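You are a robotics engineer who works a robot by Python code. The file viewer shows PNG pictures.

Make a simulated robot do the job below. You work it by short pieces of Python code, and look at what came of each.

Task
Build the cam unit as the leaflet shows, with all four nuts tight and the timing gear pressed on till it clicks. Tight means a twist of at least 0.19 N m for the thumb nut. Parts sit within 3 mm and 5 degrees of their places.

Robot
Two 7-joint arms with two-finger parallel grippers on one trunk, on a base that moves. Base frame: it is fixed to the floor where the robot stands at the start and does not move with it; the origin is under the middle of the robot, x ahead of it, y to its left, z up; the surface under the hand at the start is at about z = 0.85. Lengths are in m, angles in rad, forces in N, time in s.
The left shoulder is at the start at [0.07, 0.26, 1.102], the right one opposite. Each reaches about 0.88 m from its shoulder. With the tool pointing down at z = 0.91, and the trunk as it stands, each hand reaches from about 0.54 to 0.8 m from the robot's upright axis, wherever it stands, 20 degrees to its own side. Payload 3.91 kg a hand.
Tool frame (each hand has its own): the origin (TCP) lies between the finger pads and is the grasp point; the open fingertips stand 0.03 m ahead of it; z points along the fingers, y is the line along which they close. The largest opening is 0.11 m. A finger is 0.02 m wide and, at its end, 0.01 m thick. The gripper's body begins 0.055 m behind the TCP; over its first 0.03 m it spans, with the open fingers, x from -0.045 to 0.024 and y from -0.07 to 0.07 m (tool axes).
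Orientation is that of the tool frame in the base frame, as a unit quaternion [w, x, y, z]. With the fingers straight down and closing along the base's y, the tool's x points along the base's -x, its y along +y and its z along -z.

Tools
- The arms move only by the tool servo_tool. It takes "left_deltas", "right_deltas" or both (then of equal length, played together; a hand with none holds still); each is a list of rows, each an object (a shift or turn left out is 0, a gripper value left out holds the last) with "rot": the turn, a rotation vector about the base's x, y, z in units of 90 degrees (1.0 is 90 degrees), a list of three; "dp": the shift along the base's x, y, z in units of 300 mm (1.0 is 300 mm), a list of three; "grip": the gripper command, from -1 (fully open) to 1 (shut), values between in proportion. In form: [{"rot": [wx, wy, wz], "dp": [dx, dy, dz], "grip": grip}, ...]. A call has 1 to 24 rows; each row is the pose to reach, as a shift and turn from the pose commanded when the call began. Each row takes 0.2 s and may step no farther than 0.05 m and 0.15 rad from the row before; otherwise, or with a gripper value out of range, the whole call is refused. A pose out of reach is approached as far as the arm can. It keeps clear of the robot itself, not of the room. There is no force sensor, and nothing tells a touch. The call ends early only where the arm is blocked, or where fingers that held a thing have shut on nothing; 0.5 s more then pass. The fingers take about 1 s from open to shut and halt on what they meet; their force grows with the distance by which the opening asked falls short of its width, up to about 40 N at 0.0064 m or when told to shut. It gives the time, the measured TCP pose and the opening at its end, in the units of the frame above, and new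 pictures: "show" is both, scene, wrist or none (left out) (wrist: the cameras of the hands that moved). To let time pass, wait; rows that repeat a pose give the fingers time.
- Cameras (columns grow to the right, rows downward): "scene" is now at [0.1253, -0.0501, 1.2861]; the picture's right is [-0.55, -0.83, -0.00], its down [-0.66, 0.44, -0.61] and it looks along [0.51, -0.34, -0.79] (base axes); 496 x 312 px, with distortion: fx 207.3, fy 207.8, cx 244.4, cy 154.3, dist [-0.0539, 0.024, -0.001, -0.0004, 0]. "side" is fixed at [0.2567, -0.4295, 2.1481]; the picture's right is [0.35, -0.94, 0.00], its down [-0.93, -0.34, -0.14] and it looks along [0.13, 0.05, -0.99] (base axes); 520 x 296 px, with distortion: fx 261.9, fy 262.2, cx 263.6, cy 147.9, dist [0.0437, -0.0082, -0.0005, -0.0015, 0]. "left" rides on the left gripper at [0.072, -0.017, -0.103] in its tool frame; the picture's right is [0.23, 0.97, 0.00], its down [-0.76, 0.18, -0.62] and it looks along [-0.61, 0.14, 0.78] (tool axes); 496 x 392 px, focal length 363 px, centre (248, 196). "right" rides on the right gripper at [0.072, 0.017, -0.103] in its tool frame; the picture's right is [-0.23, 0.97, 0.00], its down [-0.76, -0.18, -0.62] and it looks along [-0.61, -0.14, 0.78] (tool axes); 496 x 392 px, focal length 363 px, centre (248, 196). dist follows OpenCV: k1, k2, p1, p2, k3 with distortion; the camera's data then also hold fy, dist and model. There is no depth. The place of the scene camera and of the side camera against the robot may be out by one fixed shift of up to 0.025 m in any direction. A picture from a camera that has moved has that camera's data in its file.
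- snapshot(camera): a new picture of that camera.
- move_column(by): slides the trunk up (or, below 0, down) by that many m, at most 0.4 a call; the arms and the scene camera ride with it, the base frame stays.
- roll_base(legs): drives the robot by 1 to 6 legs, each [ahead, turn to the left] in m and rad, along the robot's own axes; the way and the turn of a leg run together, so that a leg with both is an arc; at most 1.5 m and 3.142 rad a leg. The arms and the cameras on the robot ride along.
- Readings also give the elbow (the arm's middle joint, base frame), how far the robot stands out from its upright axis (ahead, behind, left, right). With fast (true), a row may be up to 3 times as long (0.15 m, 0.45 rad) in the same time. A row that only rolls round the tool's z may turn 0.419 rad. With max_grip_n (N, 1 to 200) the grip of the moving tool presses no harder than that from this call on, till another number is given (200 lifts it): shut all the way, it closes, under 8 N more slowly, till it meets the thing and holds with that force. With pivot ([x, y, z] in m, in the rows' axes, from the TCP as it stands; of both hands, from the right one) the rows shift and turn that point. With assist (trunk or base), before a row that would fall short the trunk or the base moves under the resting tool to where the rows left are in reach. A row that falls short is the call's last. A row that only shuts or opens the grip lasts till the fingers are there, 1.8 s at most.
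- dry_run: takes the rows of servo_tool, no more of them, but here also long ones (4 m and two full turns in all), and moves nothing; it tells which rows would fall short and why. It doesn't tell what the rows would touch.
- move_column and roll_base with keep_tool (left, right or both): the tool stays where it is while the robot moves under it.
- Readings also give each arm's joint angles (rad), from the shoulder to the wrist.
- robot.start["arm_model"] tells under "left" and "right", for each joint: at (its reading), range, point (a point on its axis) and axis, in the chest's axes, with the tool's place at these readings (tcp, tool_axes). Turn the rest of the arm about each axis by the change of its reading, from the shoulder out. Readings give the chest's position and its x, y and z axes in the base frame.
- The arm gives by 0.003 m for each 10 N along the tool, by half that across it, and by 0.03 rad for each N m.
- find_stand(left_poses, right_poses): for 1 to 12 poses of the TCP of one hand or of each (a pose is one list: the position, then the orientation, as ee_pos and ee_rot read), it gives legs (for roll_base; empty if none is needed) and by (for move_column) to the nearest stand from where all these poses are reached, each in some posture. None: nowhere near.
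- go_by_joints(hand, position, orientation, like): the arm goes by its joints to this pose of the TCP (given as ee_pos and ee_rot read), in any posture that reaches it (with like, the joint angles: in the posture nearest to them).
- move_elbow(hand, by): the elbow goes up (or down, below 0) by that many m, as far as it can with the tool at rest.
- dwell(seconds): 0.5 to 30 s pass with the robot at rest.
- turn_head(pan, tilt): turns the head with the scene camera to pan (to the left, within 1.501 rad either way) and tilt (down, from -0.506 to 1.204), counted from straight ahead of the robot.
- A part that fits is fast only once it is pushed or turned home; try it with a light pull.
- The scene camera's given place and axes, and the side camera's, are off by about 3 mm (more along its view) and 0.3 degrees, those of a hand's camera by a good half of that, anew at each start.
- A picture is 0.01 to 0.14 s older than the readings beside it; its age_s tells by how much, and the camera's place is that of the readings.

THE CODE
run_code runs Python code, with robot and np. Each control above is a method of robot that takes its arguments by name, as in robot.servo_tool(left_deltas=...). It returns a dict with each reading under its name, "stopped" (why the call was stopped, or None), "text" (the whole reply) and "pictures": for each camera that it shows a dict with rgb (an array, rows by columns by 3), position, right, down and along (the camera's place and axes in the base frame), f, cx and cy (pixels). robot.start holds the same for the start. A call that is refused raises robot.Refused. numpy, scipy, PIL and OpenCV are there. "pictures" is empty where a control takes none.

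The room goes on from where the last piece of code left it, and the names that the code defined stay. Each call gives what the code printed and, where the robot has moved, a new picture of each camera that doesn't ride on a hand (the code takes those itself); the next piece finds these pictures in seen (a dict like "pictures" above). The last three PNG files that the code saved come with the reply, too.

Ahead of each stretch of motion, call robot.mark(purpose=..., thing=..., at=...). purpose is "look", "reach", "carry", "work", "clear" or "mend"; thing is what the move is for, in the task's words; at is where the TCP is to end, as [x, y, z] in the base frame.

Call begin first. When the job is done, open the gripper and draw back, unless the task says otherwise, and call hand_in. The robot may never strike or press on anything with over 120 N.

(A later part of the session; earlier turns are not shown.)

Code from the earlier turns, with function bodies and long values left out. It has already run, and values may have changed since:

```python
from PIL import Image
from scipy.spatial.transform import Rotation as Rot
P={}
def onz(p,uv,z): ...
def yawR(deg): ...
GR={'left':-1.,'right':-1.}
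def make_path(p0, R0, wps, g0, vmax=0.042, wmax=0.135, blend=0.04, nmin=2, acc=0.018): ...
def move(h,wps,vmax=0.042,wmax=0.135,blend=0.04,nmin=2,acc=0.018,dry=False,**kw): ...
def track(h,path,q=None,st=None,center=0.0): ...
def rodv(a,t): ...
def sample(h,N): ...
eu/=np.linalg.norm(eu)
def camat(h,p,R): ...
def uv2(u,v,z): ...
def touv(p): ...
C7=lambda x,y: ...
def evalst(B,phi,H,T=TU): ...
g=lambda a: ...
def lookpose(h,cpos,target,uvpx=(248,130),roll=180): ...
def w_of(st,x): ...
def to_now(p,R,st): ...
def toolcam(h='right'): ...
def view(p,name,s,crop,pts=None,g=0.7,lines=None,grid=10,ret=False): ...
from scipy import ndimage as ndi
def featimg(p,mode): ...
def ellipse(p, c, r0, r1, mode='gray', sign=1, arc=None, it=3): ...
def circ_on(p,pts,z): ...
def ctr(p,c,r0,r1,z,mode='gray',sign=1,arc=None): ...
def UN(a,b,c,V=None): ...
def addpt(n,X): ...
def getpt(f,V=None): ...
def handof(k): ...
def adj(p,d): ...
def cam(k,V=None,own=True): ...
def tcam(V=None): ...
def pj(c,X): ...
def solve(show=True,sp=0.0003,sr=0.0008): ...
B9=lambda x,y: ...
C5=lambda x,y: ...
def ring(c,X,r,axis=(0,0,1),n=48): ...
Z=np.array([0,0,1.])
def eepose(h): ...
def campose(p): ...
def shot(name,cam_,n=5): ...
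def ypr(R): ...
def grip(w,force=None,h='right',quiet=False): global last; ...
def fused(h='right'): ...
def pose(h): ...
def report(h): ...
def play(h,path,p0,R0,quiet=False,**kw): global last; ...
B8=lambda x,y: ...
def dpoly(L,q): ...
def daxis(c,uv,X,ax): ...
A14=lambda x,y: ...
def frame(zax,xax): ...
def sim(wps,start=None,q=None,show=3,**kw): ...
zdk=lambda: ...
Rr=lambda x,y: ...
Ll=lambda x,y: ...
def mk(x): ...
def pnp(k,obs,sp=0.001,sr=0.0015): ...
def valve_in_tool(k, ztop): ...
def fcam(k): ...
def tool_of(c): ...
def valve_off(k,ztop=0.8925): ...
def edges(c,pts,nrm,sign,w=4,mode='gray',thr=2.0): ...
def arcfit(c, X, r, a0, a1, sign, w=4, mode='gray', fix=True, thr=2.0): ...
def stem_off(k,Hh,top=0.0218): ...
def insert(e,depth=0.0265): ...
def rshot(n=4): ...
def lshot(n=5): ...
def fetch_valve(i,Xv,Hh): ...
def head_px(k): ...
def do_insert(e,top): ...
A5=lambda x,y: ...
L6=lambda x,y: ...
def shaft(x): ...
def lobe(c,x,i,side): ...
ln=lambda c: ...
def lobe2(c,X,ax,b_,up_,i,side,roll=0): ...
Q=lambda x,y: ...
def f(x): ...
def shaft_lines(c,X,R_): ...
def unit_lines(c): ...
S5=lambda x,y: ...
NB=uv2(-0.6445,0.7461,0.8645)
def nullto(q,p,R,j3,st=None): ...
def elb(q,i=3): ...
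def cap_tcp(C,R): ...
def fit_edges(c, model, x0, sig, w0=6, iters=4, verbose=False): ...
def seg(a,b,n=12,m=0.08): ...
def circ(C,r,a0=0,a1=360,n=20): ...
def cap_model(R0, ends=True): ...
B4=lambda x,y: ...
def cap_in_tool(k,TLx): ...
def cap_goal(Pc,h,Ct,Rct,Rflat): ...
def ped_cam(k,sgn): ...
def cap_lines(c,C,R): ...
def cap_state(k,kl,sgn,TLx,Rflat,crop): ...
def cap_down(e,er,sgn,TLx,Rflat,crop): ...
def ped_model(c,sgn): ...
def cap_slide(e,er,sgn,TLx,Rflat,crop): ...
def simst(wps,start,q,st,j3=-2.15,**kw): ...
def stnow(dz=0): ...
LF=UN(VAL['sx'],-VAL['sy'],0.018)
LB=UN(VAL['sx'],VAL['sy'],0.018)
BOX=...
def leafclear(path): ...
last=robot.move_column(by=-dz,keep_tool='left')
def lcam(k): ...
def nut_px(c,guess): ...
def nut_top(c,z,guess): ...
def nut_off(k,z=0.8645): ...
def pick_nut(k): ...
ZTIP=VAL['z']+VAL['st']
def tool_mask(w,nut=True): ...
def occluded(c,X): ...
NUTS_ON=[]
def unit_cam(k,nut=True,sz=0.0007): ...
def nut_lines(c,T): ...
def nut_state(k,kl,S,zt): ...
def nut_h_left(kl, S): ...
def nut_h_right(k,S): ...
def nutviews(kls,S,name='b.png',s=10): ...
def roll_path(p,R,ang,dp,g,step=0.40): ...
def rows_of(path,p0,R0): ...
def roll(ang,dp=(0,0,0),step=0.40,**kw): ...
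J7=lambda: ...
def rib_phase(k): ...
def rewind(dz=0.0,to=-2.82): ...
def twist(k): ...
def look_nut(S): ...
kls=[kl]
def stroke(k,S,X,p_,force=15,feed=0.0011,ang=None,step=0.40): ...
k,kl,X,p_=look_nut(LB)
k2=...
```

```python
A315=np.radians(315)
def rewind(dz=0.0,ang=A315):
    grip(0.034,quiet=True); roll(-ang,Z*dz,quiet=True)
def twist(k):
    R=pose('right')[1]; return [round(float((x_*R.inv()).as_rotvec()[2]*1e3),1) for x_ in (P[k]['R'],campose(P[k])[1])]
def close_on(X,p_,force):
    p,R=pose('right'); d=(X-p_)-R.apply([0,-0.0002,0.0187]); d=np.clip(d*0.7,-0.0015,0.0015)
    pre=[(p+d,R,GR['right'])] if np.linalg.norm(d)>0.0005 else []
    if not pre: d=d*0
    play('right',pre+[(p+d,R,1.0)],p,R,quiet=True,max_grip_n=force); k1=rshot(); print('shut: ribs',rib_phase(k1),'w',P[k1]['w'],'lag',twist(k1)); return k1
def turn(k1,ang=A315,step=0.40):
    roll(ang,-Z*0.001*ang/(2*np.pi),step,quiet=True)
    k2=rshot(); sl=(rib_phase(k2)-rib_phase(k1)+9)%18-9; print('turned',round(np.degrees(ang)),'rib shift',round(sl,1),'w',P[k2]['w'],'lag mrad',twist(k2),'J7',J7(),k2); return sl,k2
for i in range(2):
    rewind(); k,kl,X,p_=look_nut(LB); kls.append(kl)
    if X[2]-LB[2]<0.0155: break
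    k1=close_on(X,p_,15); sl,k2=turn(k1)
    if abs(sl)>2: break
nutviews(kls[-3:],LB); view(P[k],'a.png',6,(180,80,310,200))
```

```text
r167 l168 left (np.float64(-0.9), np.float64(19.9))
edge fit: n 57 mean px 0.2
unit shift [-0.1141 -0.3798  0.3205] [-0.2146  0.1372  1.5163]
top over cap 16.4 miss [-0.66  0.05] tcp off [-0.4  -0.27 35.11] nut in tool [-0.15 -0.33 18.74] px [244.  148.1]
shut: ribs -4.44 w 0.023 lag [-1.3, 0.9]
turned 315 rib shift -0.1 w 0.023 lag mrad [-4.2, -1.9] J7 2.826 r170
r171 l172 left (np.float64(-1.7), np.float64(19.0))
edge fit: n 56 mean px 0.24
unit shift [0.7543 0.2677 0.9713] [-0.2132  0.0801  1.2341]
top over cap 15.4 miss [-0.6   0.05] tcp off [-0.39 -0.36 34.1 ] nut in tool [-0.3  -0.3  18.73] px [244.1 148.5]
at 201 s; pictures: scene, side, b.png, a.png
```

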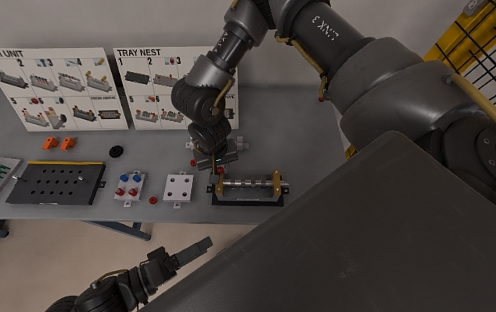

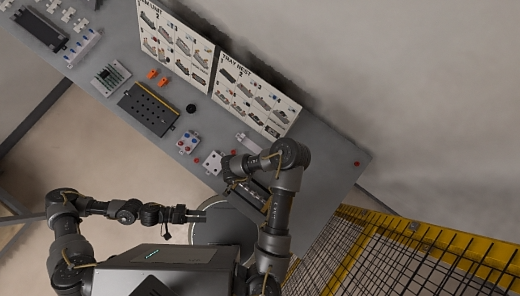

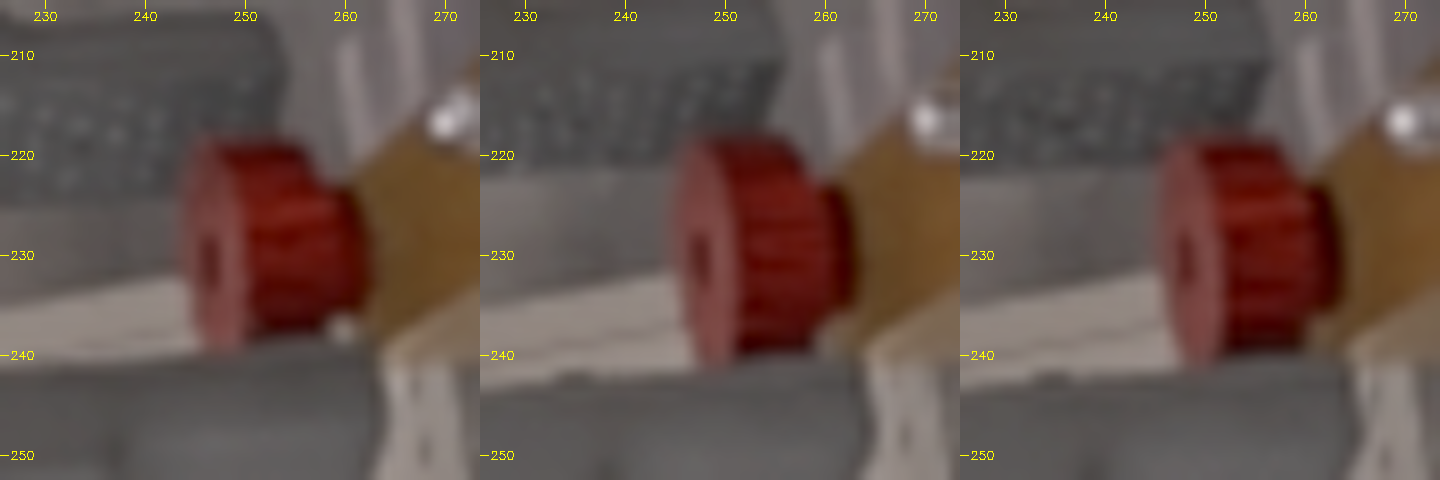

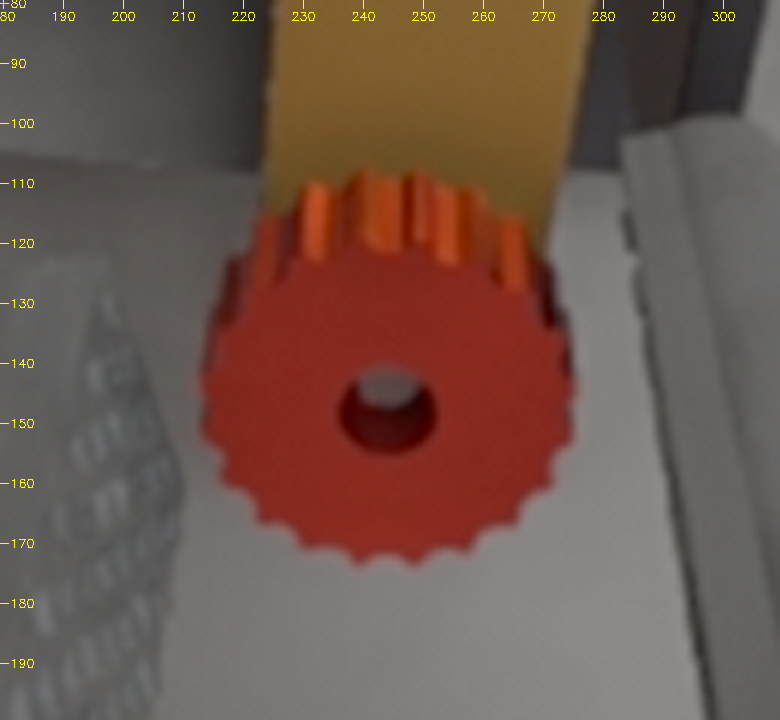

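```python
def nut_top(c,z,guess):
    q=nut_px(c,pj(c,np.r_[guess[:2],z])); X=onz(c,q+[0,1.5],z); X,r_,n_,e_=arcfit(c,X,0.00315,70,290,1,5,'R',True); X2,r2,n2,e2=arcfit(c,X,0.012,115,245,-1,4,'red',False)
    return X,r_,r2
def rib_phase(k):
    c=tcam()|{'rgb':P[k]['rgb']}; T=nut_top(c,0.019,np.zeros(3))[0]; I=featimg(c,'red')
    th=np.radians(np.arange(126,234,0.5)); pr=np.mean([ndi.map_coordinates(I,np.array([pj(c,T+r_*np.array([np.cos(t),np.sin(t),0]))[::-1] for t in th]).T,order=1) for r_ in(0.0114,0.0118,0.0122)],0)
    pr=pr-np.polyval(np.polyfit(th,pr,2),th); z=(pr*np.exp(20j*th)).sum(); return round(float(np.degrees(np.angle(z))/20),2)
def tip_depth(k):
    c=tcam()|{'rgb':P[k]['rgb']}; T=nut_top(c,0.019,np.zeros(3))[0]; I=P[k]['rgb'][...,1:].astype(np.float32).mean(2); d=T-c['position']; d[2]=0; d/=np.linalg.norm(d)
    zs=np.arange(0.001,0.009,0.00005); out=[]
    for a in(-20,0,20):
        d_=Rot.from_euler('z',a,degrees=True).apply(d); q=np.array([pj(c,T+d_*0.0024+[0,0,z_]) for z_ in zs]); pr=ndi.map_coordinates(I,q.T[::-1],order=3); g=ndi.gaussian_filter1d(pr,10,order=1,mode='nearest'); out.append(zs[np.argmax(g)])
    return round(float(np.mean(out)*1e3),2)
print([(k_,tip_depth(k_),rib_phase(k_)) for k_ in('r160','r162','r163','r166','r167','r170','r171')])
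def turn(k1,ang=A315,step=0.40):
    roll(ang,-Z*0.001*ang/(2*np.pi),step,quiet=True)
    k2=rshot(); sl=(rib_phase(k2)-rib_phase(k1)+9)%18-9; print('turned',round(np.degrees(ang)),'rib shift',round(sl,1),'w',P[k2]['w'],'lag mrad',twist(k2),'depth',tip_depth(k2),'J7',J7(),k2); return sl,k2
X,p_=nut_h_right(k,LB); k1=close_on(X,p_,11)
for a_ in(200,115):
    sl,k2=turn(k1,np.radians(a_))
    if abs(sl)>1.5 or np.mean(twist(k2))>5: break
view(P[k2],'a.png',6,(180,80,310,200))
```

```text
[('r160', 7.87, 5.04), ('r162', 7.55, -4.31), ('r163', 6.7, -5.05), ('r166', 5.78, 4.36), ('r167', 5.87, -4.49), ('r170', 4.73, -4.45), ('r171', 4.92, 4.65)]
edge fit: n 56 mean px 0.24
unit shift [0.7543 0.2677 0.9713] [-0.2132  0.0801  1.2341]
top over cap 15.4 miss [-0.6   0.05] tcp off [-0.39 -0.36 34.1 ] nut in tool [-0.3  -0.3  18.71] px [244.1 148.5]
shut: ribs 4.33 w 0.0227 lag [0.7, 0.8]
turned 200 rib shift 6.0 w 0.0236 lag mrad [4.5, 5.3] depth 3.83 J7 0.815 r174
at 206 s; pictures: scene, side, a.png
```

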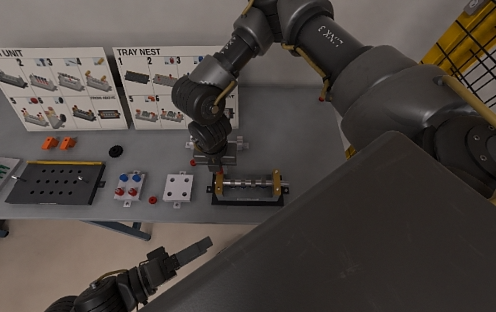

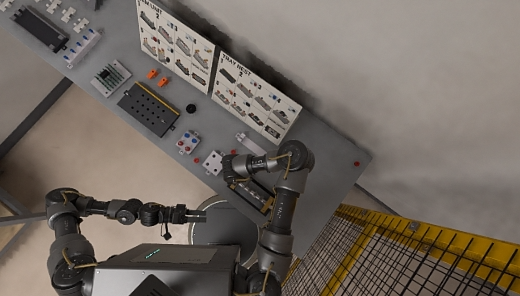

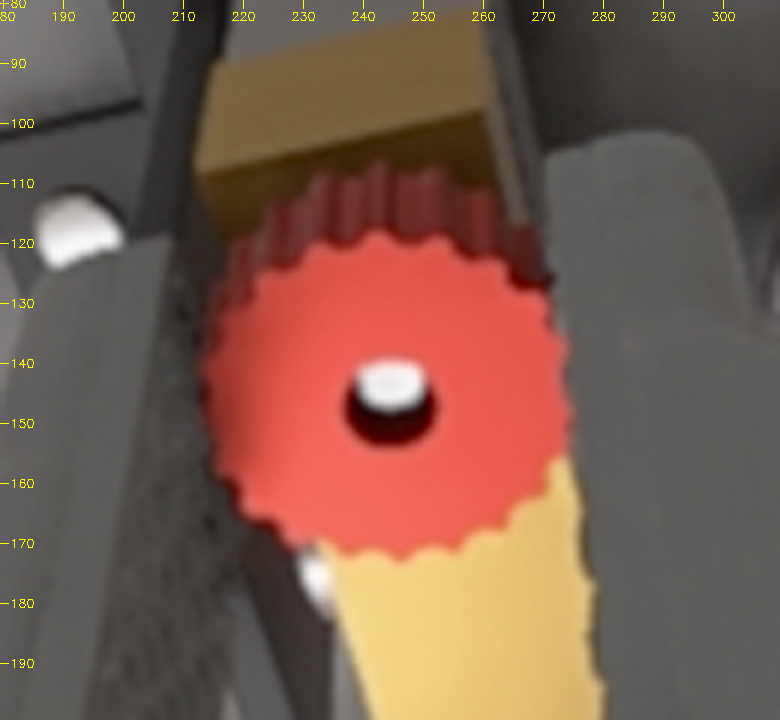

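```python
def snug(force,deg):
    p,R=pose('right'); k1=rshot(); play('right',[(p,R,1.0)]+roll_path(p,R,np.radians(deg),Z*0,1.0,0.1),p,R,quiet=True,max_grip_n=force)
    k2=rshot(); print('snug',force,deg,'ribs',rib_phase(k1),rib_phase(k2),'w',P[k2]['w'],'lag mrad',twist(k2),'depth',tip_depth(k2),k2); return k2
k2=snug(20,25)
view(P[k2],'a.png',6,(180,80,310,200))
```

```text
snug 20 25 ribs -7.61 2.75 w 0.0232 lag mrad [-1.5, -0.6] depth 3.7 r176
at 208 s; pictures: scene, side, a.png
```

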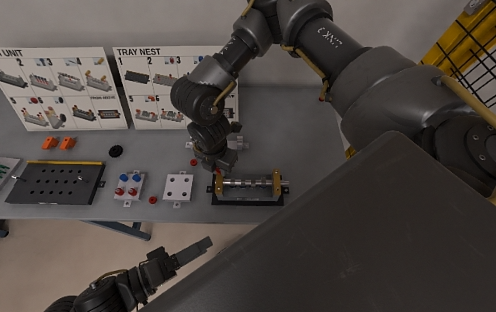

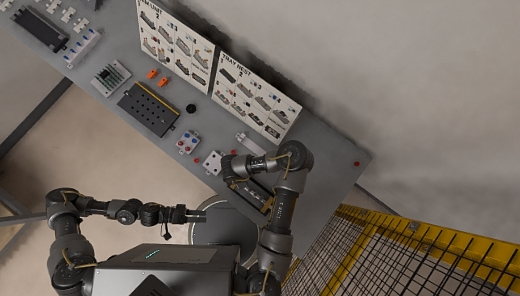

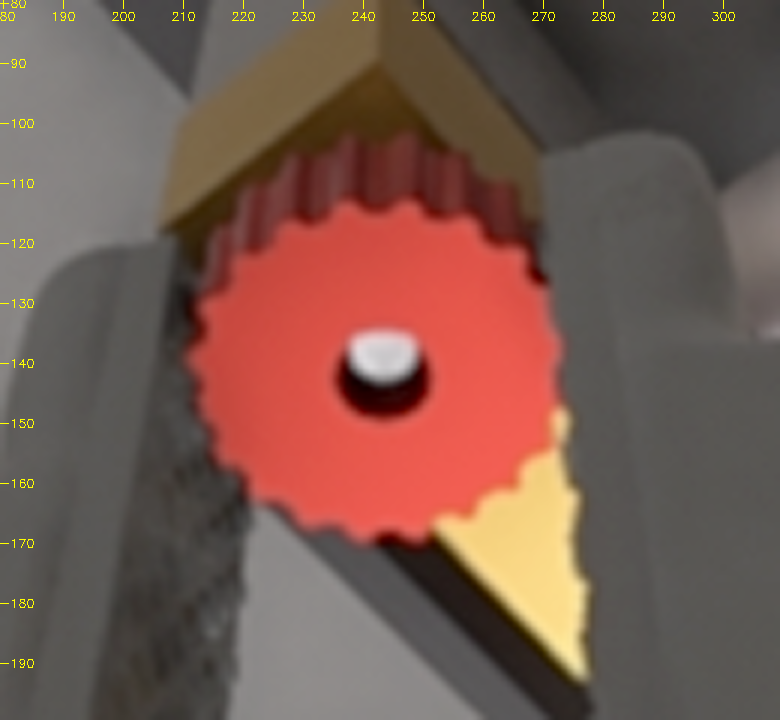

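```python
roll(np.radians(13),step=0.1); k2=rshot(); print('ribs',rib_phase(k2),'w',P[k2]['w'],'lag',twist(k2),'q',last['right_joint angles'])
grip(0.036); k3=rshot(); kl=lshot(8); print('ribs',rib_phase(k3),'lag',twist(k3),'q',last['right_joint angles'])
def yaw_between(ka,kb):
    return [round(float((a_*b_.inv()).as_rotvec()[2]*1e3),1) for a_,b_ in ((P[ka]['R'],P[kb]['R']),(campose(P[ka])[1],campose(P[kb])[1]))]
print('spring-back mrad',yaw_between(k2,k3))
Image.fromarray(np.hstack([view(P[k_],'',5,(175,70,315,200),ret=True) for k_ in(k2,k3)])).save('a.png'); nutviews([kls[-1],kl],LB,s=14); print(nut_h_left(kl,LB))
```

```text
t 209.3 cmd [-0.2316  0.3524  0.9732] [123.9   0.    0. ] | ee [-0.8 -0.5  0.9] cam [-1.1  2.1  1.5] fk [0.  0.8 1.3] | rot [-2.7  3.5  9.6] [-4.3  3.4  9.7] | w 0.0227 q [ 1.57  0.32 -2.03  2.13 -1.17 -0.24  1.48] elb u -0.38 H 1.3479 
ribs -6.08 w 0.0227 lag [9.6, 9.7] q [1.571, 0.323, -2.03, 2.131, -1.173, -0.241, 1.475]
t 209.9 cmd [-0.2316  0.3524  0.9732] [123.9   0.    0. ] | ee [-1.  -0.5 -0.5] cam [-1.   1.8 -0.6] fk [-0.1  0.7 -0.3] | rot [-2.3  1.6 -2. ] [-3.6  1.4  1.5] | w 0.0366 q [ 1.57  0.32 -2.03  2.13 -1.17 -0.24  1.48] elb u -0.38 H 1.3478 
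ribs -6.46 lag [-2.0, 1.5] q [1.567, 0.323, -2.03, 2.129, -1.173, -0.243, 1.482]
spring-back mrad [11.6, 8.1]
(np.float64(-2.0), np.float64(18.8))
at 210 s; pictures: scene, side, a.png, b.png
```

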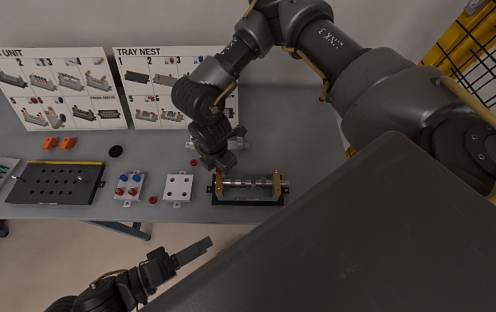

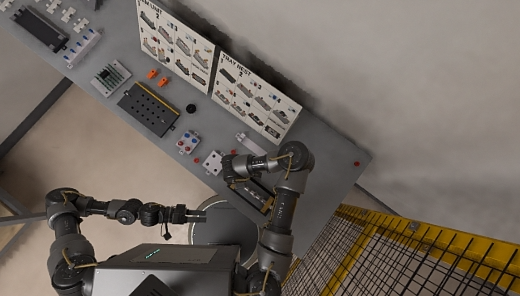

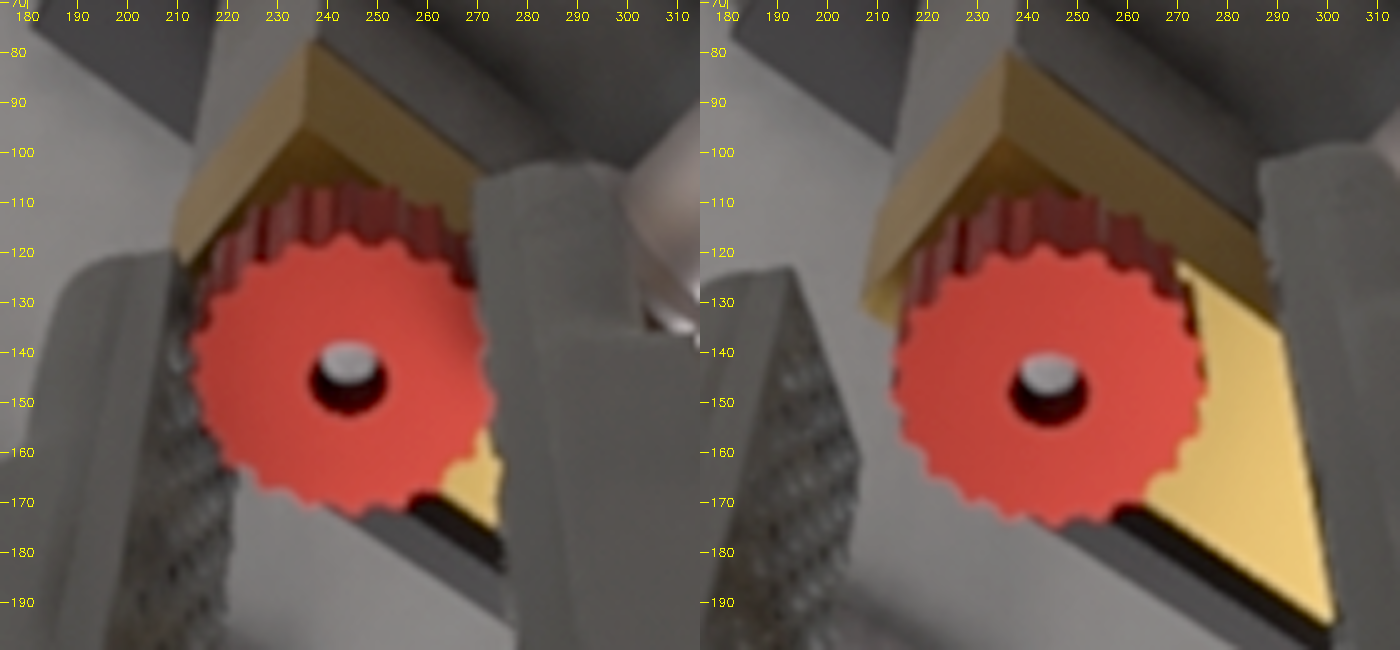

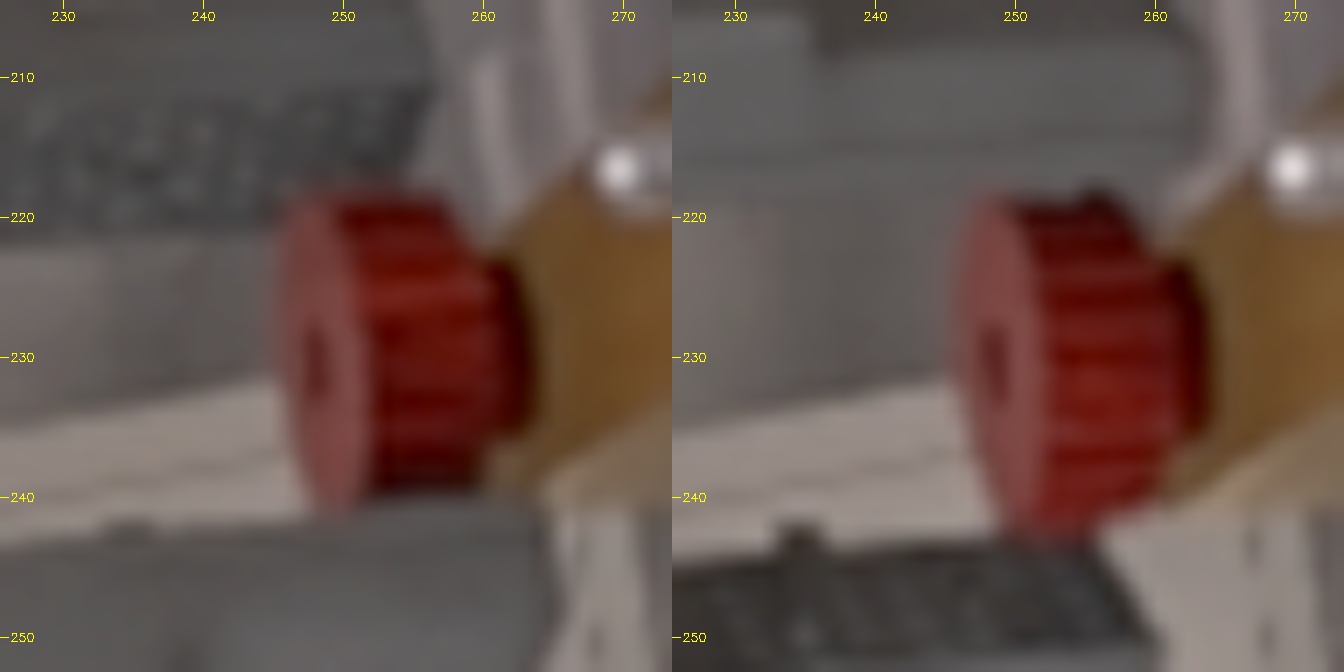

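```python
k2=snug(30,5); qa=np.array(last['right_joint angles'])
grip(0.036); k3=rshot(); print('ribs',rib_phase(k3),'spring-back',yaw_between(k2,k3),np.array(last['right_joint angles'])-qa)
p,R=pose('right'); qn=np.array(last['right_joint angles'])
wp=[(p+Z*0.035,R),(uv2(-0.30,0.49,1.0),yawR(-215),0.042),(uv2(-0.43,0.66,0.98),yawR(-185)),(uv2(-0.56,0.715,0.95),yawR(-130)),(NB+Z*0.06,yawR(-105)),(NB+Z*0.045,)]
a,q=simst(wp,(p,R),qn,stnow()); path=make_path(p,R,wp,0); print(leafclear(path))
def extent(path):
    X=np.array([touv(x_) for p_,R_,g in path for x_ in p_+R_.apply(BOX)]); return 'min u %.3f max v %.3f'%(X[:,0].min(),X[:,1].max())
print(extent(path))
```

```text
snug 30 5 ribs -6.45 -6.43 w 0.022 lag mrad [11.8, 14.2] depth 3.83 r181
t 212.3 cmd [-0.2316  0.3524  0.9732] [118.9   0.    0. ] | ee [-0.7 -0.6 -0.1] cam [-0.2  1.4 -0.1] fk [0.1 0.8 0.3] | rot [-2.4  1.5  0.2] [-2.8  1.   2.6] | w 0.0367 q [ 1.56  0.32 -2.02  2.13 -1.18 -0.24  1.57] elb u -0.38 H 1.3479 
ribs -6.96 spring-back [11.7, 11.6] [-0.002  0.     0.002 -0.001  0.     0.002  0.009]
n 23 err 0.0001 marg [1.29 0.72 0.34 0.33 0.28 1.44 0.35] elb u min -0.637 q [ 1.33  0.93 -2.23  0.59 -0.89  0.57 -2.65] elb [-0.61  0.52  1.27] J5 [-0.61  0.72  1.16] J6 [-0.64  0.75  1.1 ]
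0.048
min u -0.692 max v 0.818
at 212 s; pictures: scene, side
```

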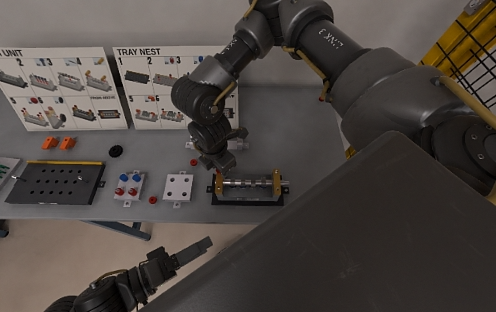

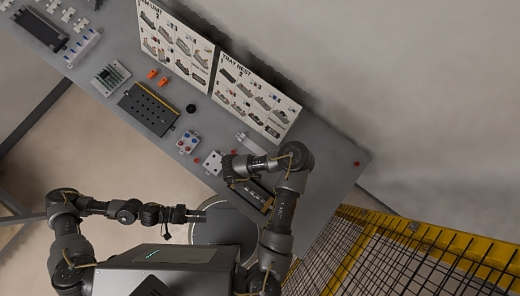

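```python
BOX=np.array([[x_,y_,z_] for x_ in(-0.045,0.024) for y_ in(-0.062,0.062) for z_ in(-0.055,-0.11)]+[[x_,y_,z_] for x_ in(0.055,0.11) for y_ in(-0.005,0.045) for z_ in(-0.09,-0.145)]+[[x_,y_,0.03] for x_ in(-0.01,0.01) for y_ in(-0.035,0.035)])
wp=[(p+Z*0.035,R),(uv2(-0.30,0.49,1.0),yawR(-205),0.042),(uv2(-0.44,0.65,0.98),yawR(-160)),(uv2(-0.56,0.705,0.95),yawR(-112)),(NB+Z*0.06,yawR(-108)),(NB+Z*0.045,)]
a,q=simst(wp,(p,R),qn,stnow()); path=make_path(p,R,wp,0); print(leafclear(path),extent(path)); assert leafclear(path)>0.035 and float(extent(path).split()[-1])<0.811
robot.mark(purpose='reach',thing='thumb nut 2',at=(NB+Z*0.0185).tolist())
move('right',wp,wmax=0.145,vmax=0.043,acc=0.010); NUTS_ON.append((1,1))
k=rshot(); c=fcam(k); print(nut_off(k)); view(c,'a.png',3,(0,0,496,300),grid=20)
```

```text
n 23 err 0.0001 marg [1.28 0.72 0.36 0.33 0.28 1.45 0.38] elb u min -0.647 q [ 1.32  0.93 -2.2   0.58 -0.91  0.56 -2.61] elb [-0.61  0.52  1.27] J5 [-0.61  0.73  1.17] J6 [-0.64  0.75  1.1 ]
0.063 min u -0.690 max v 0.808
t 217.3 cmd [-0.6445  0.7461  0.9095] [-108.    0.    0.] | ee [-1.1 -1.6 -0.2] cam [ 0.5  0.9 -0.3] fk [-0.4 -1.3  0.2] | rot [-1.2  1.6 -2.4] [-1.6  1.7 -0.6] | w 0.0405 q [ 1.34  0.93 -2.25  0.61 -0.86  0.57 -2.57] elb u -0.61 H 1.3508 
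nut r 3.15 11.92 off [ -0.8009   1.901  -44.7735] tool [-0.845   1.8502 44.7748]
(array([ 0.0016, -0.0013, -0.0448]), array([-0.0008,  0.0019,  0.0448]))
at 217 s; pictures: scene, side, a.png
```

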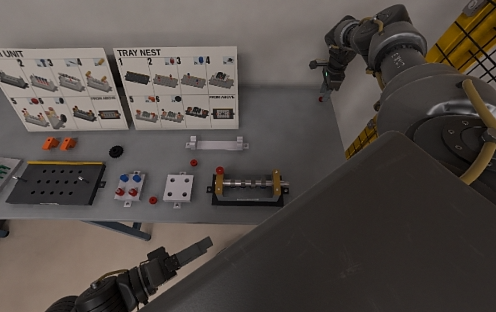

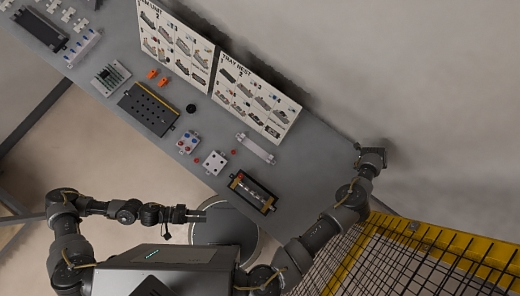

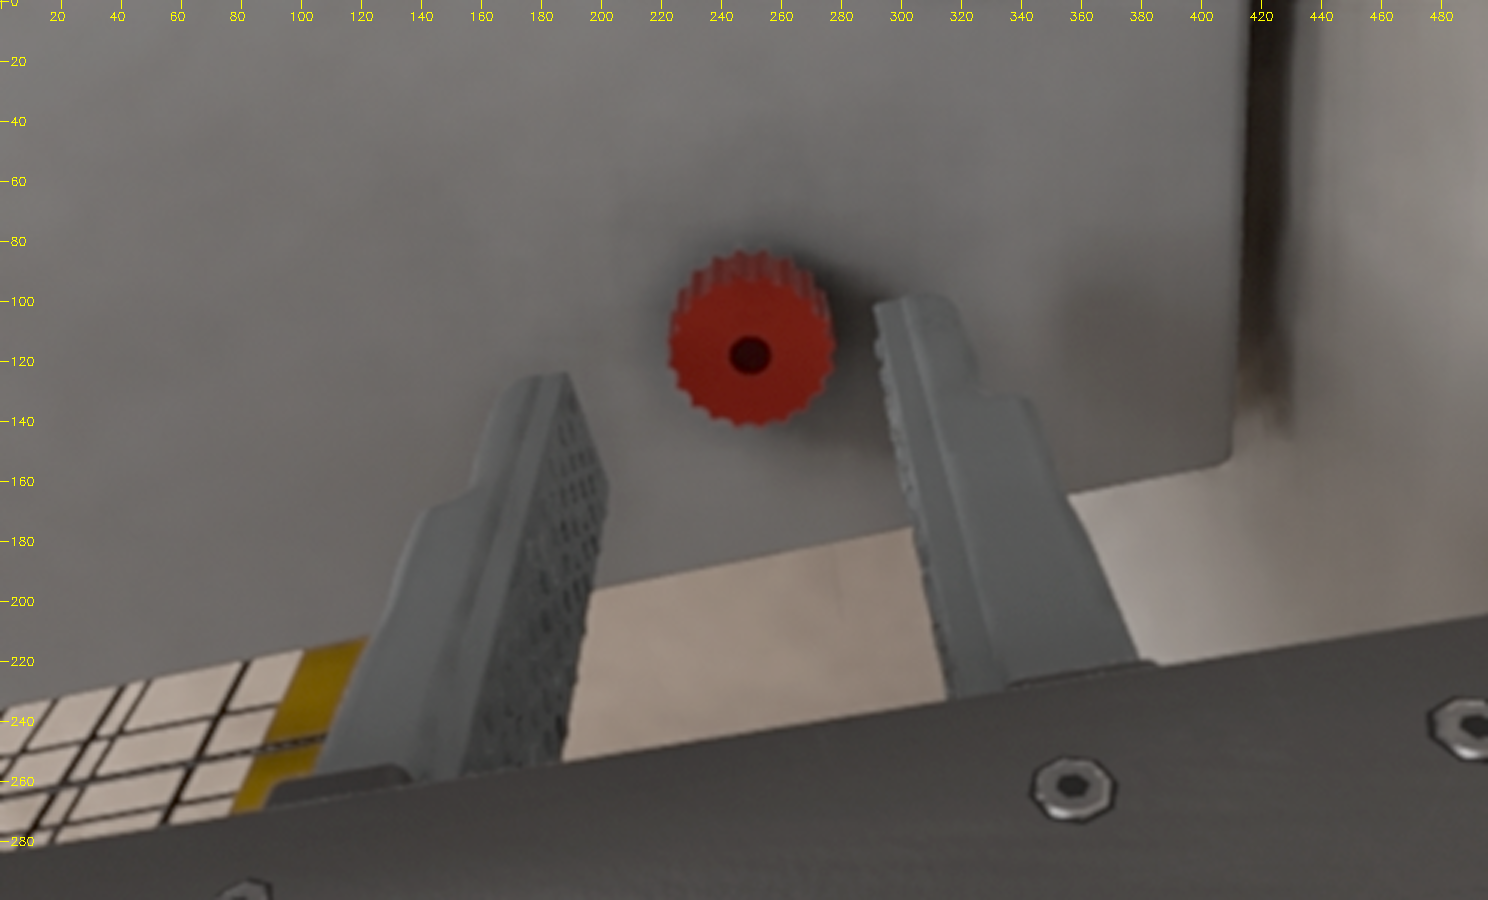

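```python
import inspect
et=pick_nut(k)
print(et, last['right_width'])
```

```text
nut r 3.15 11.92 off [ -0.8009   1.901  -44.7735] tool [-0.845   1.8502 44.7748]
t 218.6 cmd [-0.6453  0.748   0.8829] [-108.    0.    0.] | ee [ 0.2 -0.7  0.5] cam [-0.9  1.3 -0.1] fk [-0.8 -1.  -0.1] | rot [-4.   2.  -1.3] [-3.3  1.6 -0.7] | w 0.0366 q [ 1.23  0.86 -2.29  0.45 -0.77  0.68 -2.52] elb u -0.59 H 1.3507 
nut r 3.15 12.42 off [ -0.0781  -0.1625 -18.6112] tool [-0.1147 -0.2261 18.6104]
t 220.6 cmd [-0.6453  0.748   0.8829] [-108.    0.    0.] | ee [ 1.1 -0.6 -0.4] cam [-1.1  0.8 -0.1] fk [-1.2 -1.8 -0. ] | rot [-1.2  1.6 -1.3] [-2.6  2.1 -0.6] | w 0.0228 q [ 1.23  0.86 -2.29  0.46 -0.77  0.68 -2.52] elb u -0.59 H 1.3508 
nut r 3.15 11.92 off [  0.4437  -0.1241 -18.1508] tool [ 0.4059 -0.1702 18.1513]
[ 0.0004 -0.0002  0.0182] 0.0228
at 221 s; pictures: scene, side, a.png
```

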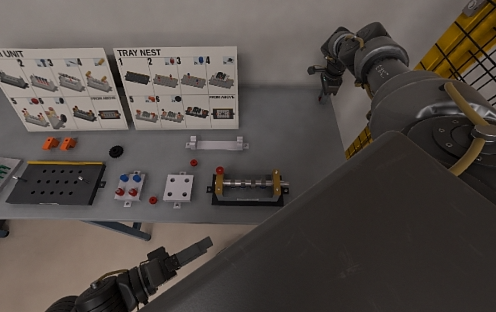

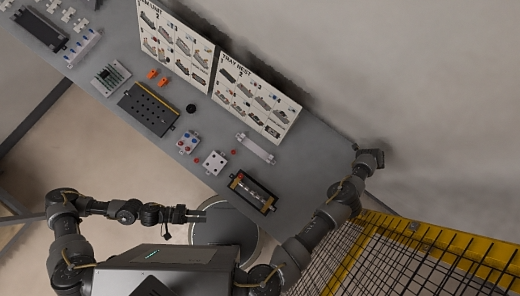

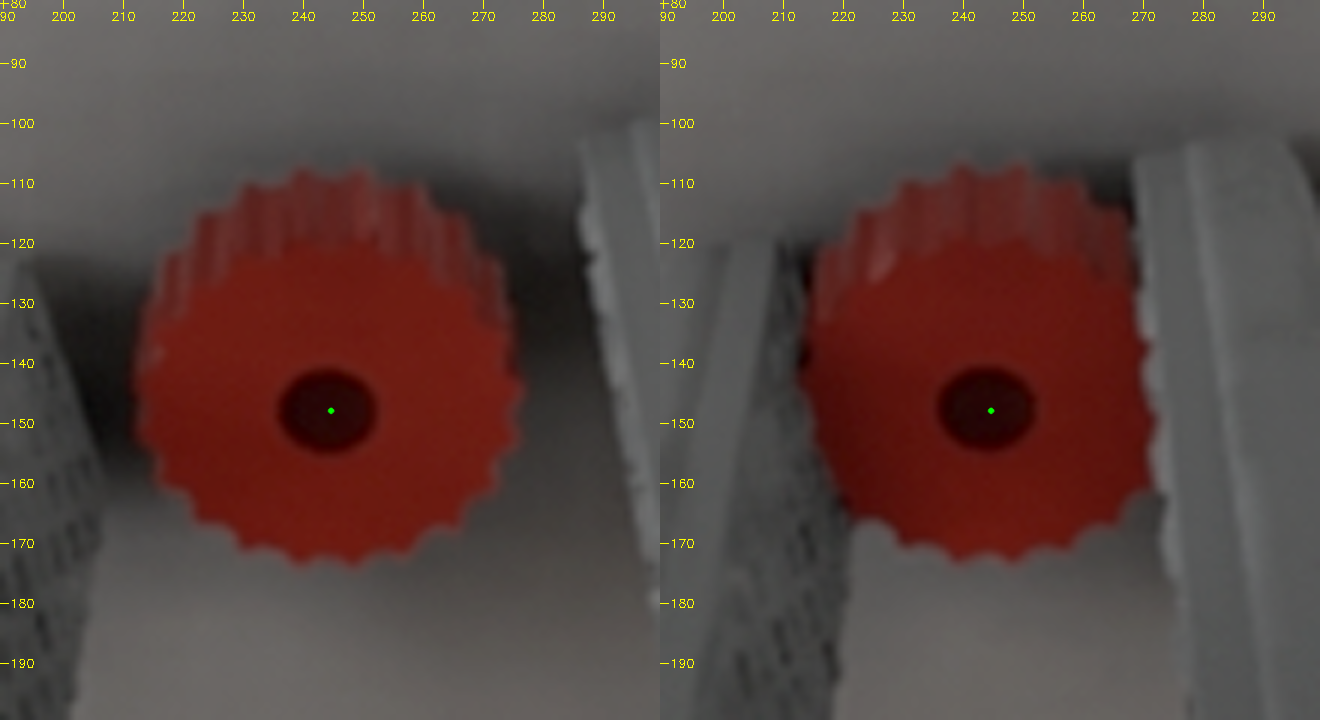

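```python
S=LF
p,R=pose('right'); q=np.array(last['right_joint angles'])
for yw in (19,10):
    wps=[(p+Z*0.025,R),(uv2(-0.56,0.705,0.95),R),(uv2(-0.44,0.62,0.97),yawR(-100)),(uv2(-0.29,0.45,1.02),yawR(-30)),(np.r_[S[:2],1.015],yawR(yw)),(np.r_[S[:2],ZTIP+0.0335+0.007],yawR(yw))]
    simst(wps,(p,R),q,stnow())
    path=make_path(p,R,wps,GR['right']); print(leafclear(path),extent(path))
for a in path[-14:]: print(touv(a[0]).round(3),ypr(a[1]).round(0))
print(touv(LF),touv(LB))
```

```text
n 25 err 0.0001 marg [1.27 0.58 0.3  0.22 0.27 1.35 0.28] elb u min -0.65 q [ 1.61  0.18 -2.06  2.25 -1.16 -0.26 -2.72] elb [-0.33  0.49  1.35] J5 [-0.21  0.31  1.26] J6 [-0.23  0.3   1.18]
0.063 min u -0.691 max v 0.810
n 24 err 0.0001 marg [1.28 0.58 0.3  0.22 0.27 1.35 0.41] elb u min -0.65 q [ 1.61  0.18 -2.05  2.25 -1.17 -0.26 -2.56] elb [-0.33  0.49  1.35] J5 [-0.21  0.31  1.26] J6 [-0.23  0.3   1.18]
0.062 min u -0.691 max v 0.810
[-0.387  0.56   0.988] [-75.   0.   0.]
[-0.371  0.541  0.993] [-68.   0.   0.]
[-0.355  0.523  0.998] [-60.   0.   0.]
[-0.339  0.505  1.004] [-53.   0.   0.]
[-0.322  0.487  1.009] [-45.   0.   0.]
[-0.306  0.469  1.015] [-38.   0.   0.]
[-0.291  0.448  1.018] [-30.   0.   0.]
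[-0.279  0.422  1.019] [-23.   0.   0.]
[-0.268  0.393  1.018] [-15.   0.   0.]
[-0.258  0.364  1.017] [-8.  0.  0.]
[-0.247  0.336  1.016] [-0.  0.  0.]
[-0.236  0.307  1.015] [7. 0. 0.]
[-0.232  0.297  1.001] [10.  0.  0.]
[-0.232  0.297  0.99 ] [10.  0.  0.]
[-0.2321  0.2971  0.939 ] [-0.2322  0.3529  0.939 ]
at 221 s; pictures: none, as the robot has not moved
```

```python
yw=19
tgt=np.r_[S[:2]-0.0006*eu[:2],ZTIP+0.0335+0.006]
robot.mark(purpose='carry',thing='thumb nut 2',at=tgt.tolist())
wps=[(p+Z*0.025,R),(uv2(-0.56,0.705,0.95),R),(uv2(-0.44,0.62,0.97),yawR(-100)),(uv2(-0.29,0.45,1.02),yawR(-30)),(np.r_[tgt[:2],1.015],yawR(yw)),(tgt,yawR(yw))]
move('right',wps)
k=rshot(); kl=lshot(); e=nut_state(k,kl,S,0.0182)
```

```text
t 226.7 cmd [-0.2327  0.2971  0.9894] [19.  0.  0.] | ee [-0.7 -0.5  0.7] cam [-1.2  1.   1.4] fk [ 0.2 -0.7  0.7] | rot [ 4.5 -4.5 -4.3] [ 3.9 -4.4 -3.7] | w 0.0228 q [ 1.6   0.18 -2.05  2.25 -1.17 -0.26 -2.72] elb u -0.33 H 1.3532 
edge fit: n 46 mean px 0.16
unit shift [ 0.6159  1.615  -0.9588] [0.0345 0.1037 1.2289]
nut bottom - stud tip [-2.6157 -1.6499  8.7873] in tool [ 0.3979 -0.201  18.2026] r 0.00315
at 227 s; pictures: scene, side, a.png, b.png
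```

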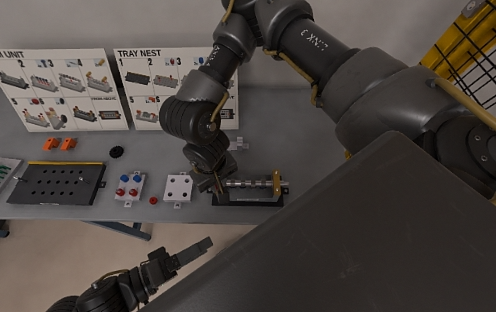

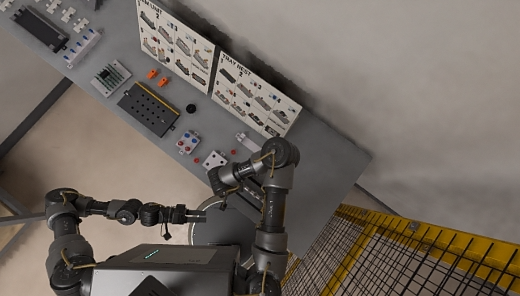

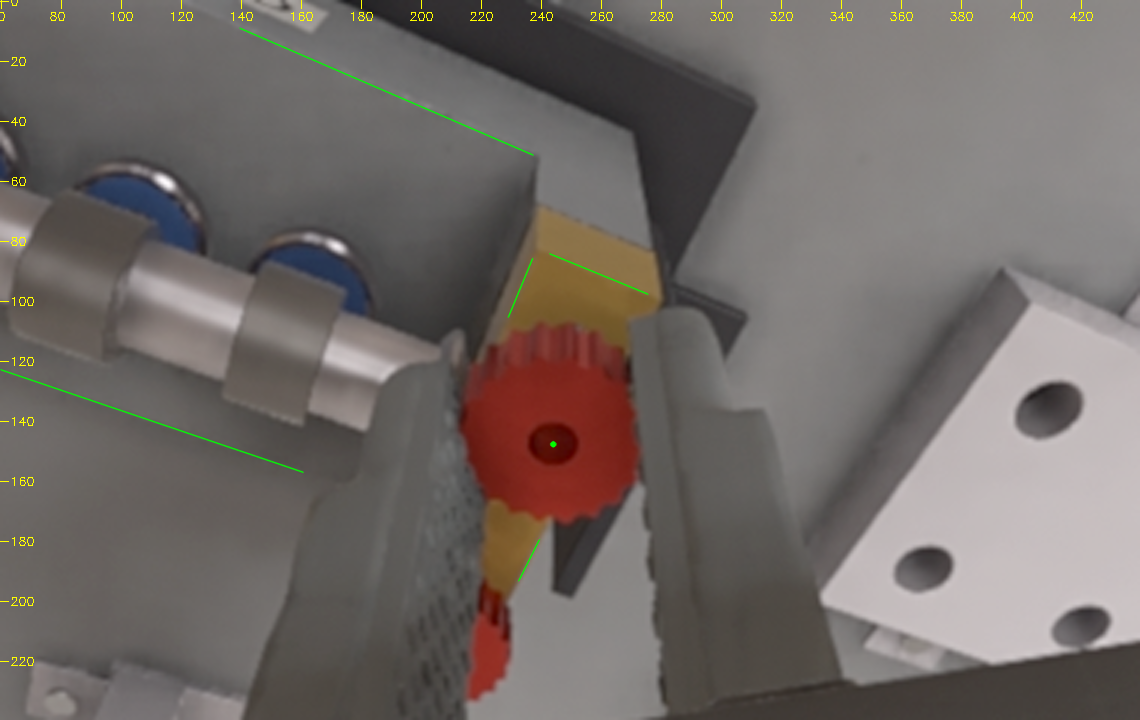

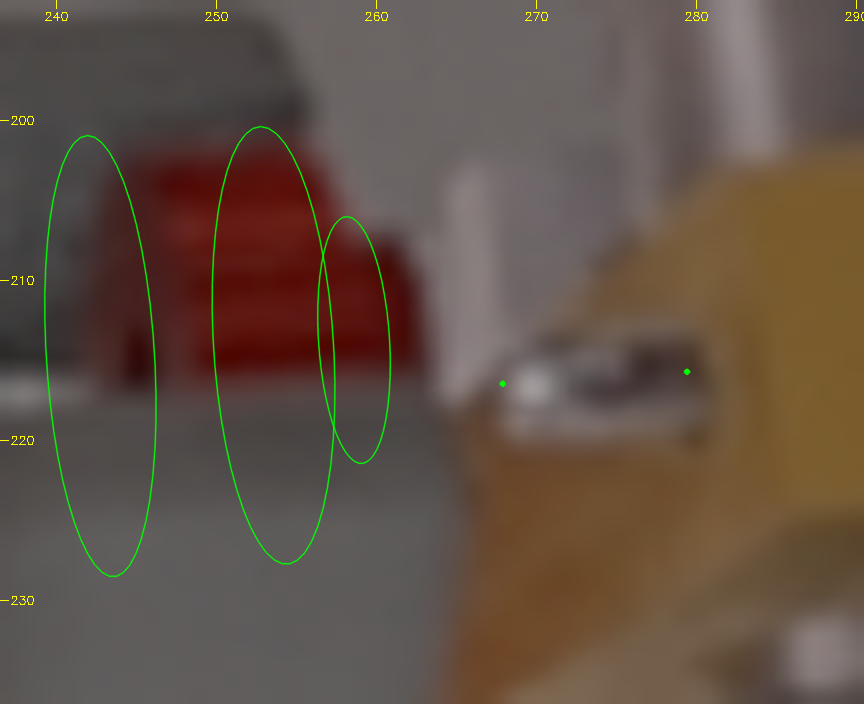

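```python
p,R=pose('right'); move('right',[(p+uv2(0.0019,0.0010,-0.0055),R)])
k=rshot(); kl=lshot(); e=nut_state(k,kl,S,0.0182)
```

```text
t 227.6 cmd [-0.2308  0.2981  0.9839] [19.  0.  0.] | ee [-1.7  0.7  0.9] cam [-1.9  1.2  2. ] fk [-0.3  0.4  0.1] | rot [ 4.5 -4.5 -4.3] [ 4.6 -2.3 -3.1] | w 0.0228 q [ 1.59  0.18 -2.06  2.23 -1.17 -0.27 -2.74] elb u -0.33 H 1.3525 
edge fit: n 43 mean px 0.24
unit shift [ 0.262   1.5449 -0.8329] [0.2288 0.131  0.8081]
nut bottom - stud tip [-1.2317  0.0012  3.5673] in tool [ 0.4743 -0.1747 18.2026] r 0.00315
at 228 s; pictures: scene, side, a.png, b.png
```

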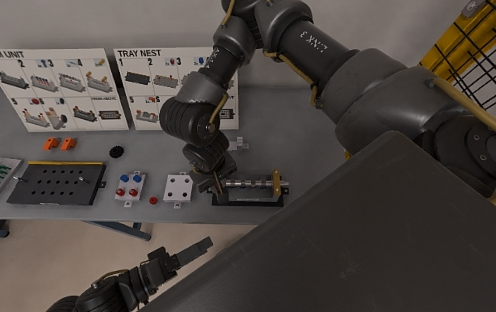

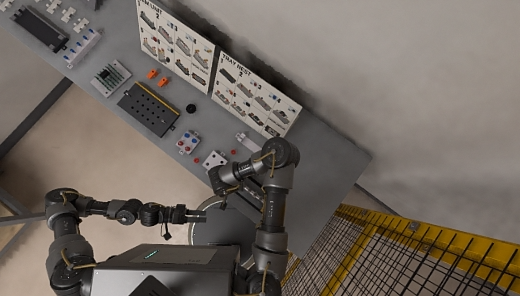

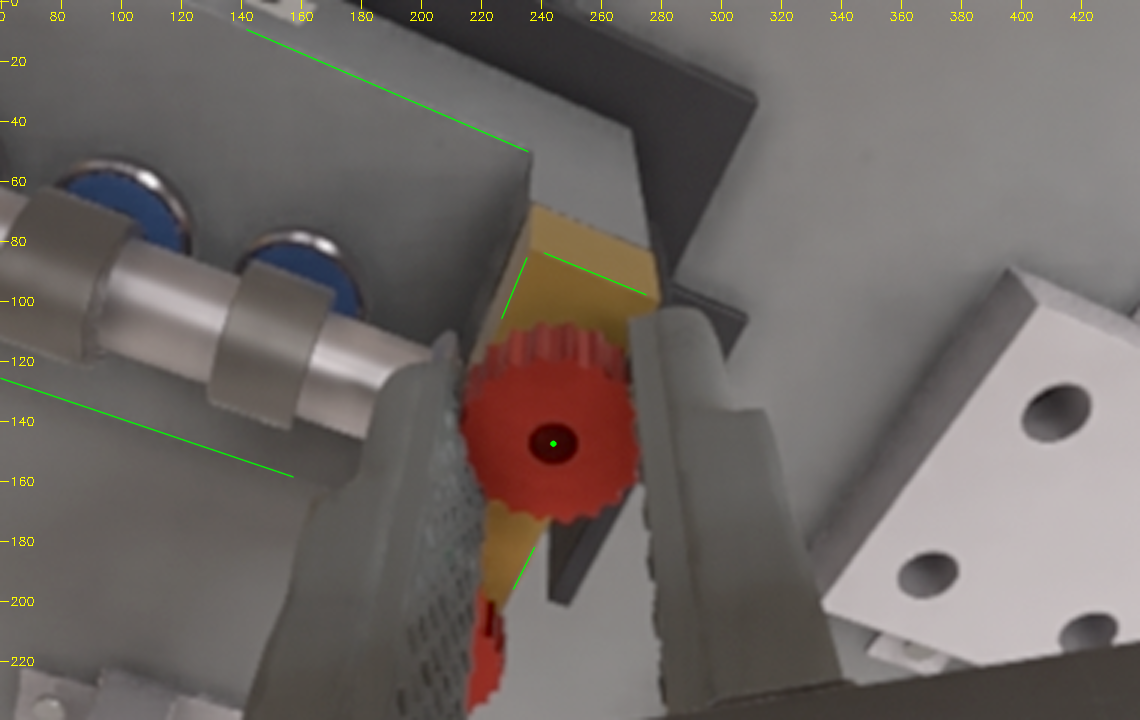

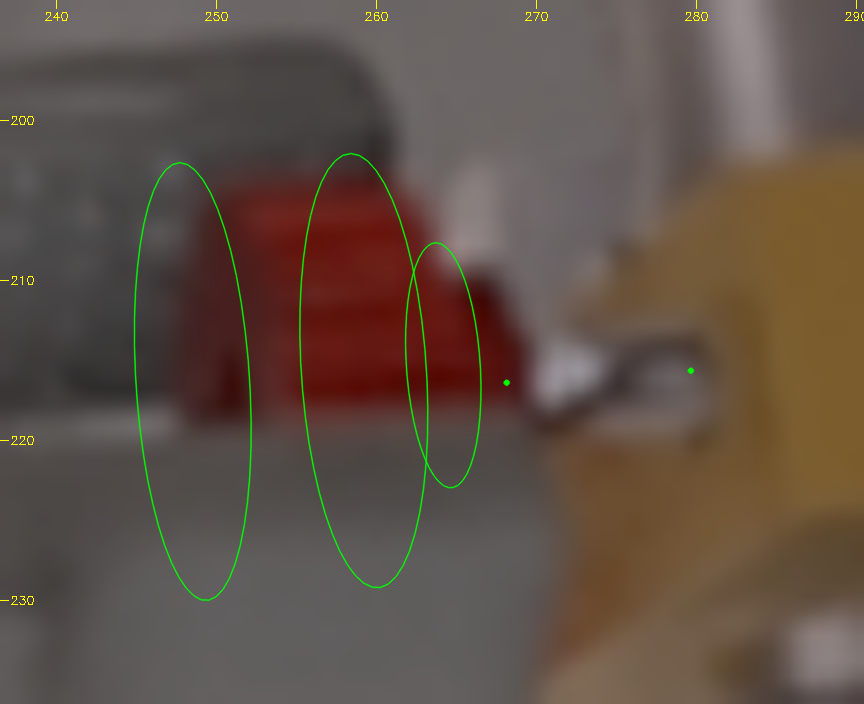

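```python
p,R=pose('right'); move('right',[(p+uv2(0.0001,-0.0006,-0.0015),R),(p+uv2(0.0001,-0.0006,-0.0075),R)],vmax=0.003,acc=0.003,blend=0.001)
k,kl,X,p_=look_nut(S); e=nut_state(k,kl,S,0.0182); print(P[k]['w'])
```

```text
t 228.7 cmd [-0.2307  0.2975  0.9764] [19.  0.  0.] | ee [-0.2 -0.4 -0.8] cam [-1.3  0.3  0.6] fk [-0.3  0.2  0.3] | rot [ 4.5 -4.5 -6.2] [ 5.3 -5.3 -3.2] | w 0.0229 q [ 1.57  0.18 -2.06  2.22 -1.17 -0.28 -2.74] elb u -0.32 H 1.3525 
r190 l191 left (np.float64(1.0), np.float64(23.5))
edge fit: n 47 mean px 0.2
unit shift [ 1.1729  1.4738 -2.4505] [0.3224 1.2011 0.3196]
top over cap 17.9 miss [-0.44  0.17] tcp off [-0.52 -1.15 39.7 ] nut in tool [-1.25 -0.67 21.83] px [243.8 146.6]
edge fit: n 47 mean px 0.2
unit shift [ 1.1729  1.4738 -2.4505] [0.3224 1.2011 0.3196]
nut bottom - stud tip [-1.2292 -1.8578 -3.8826] in tool [ 0.8809 -0.1239 18.2055] r 0.00315
0.0229
at 229 s; pictures: scene, side, a.png, b.png
```

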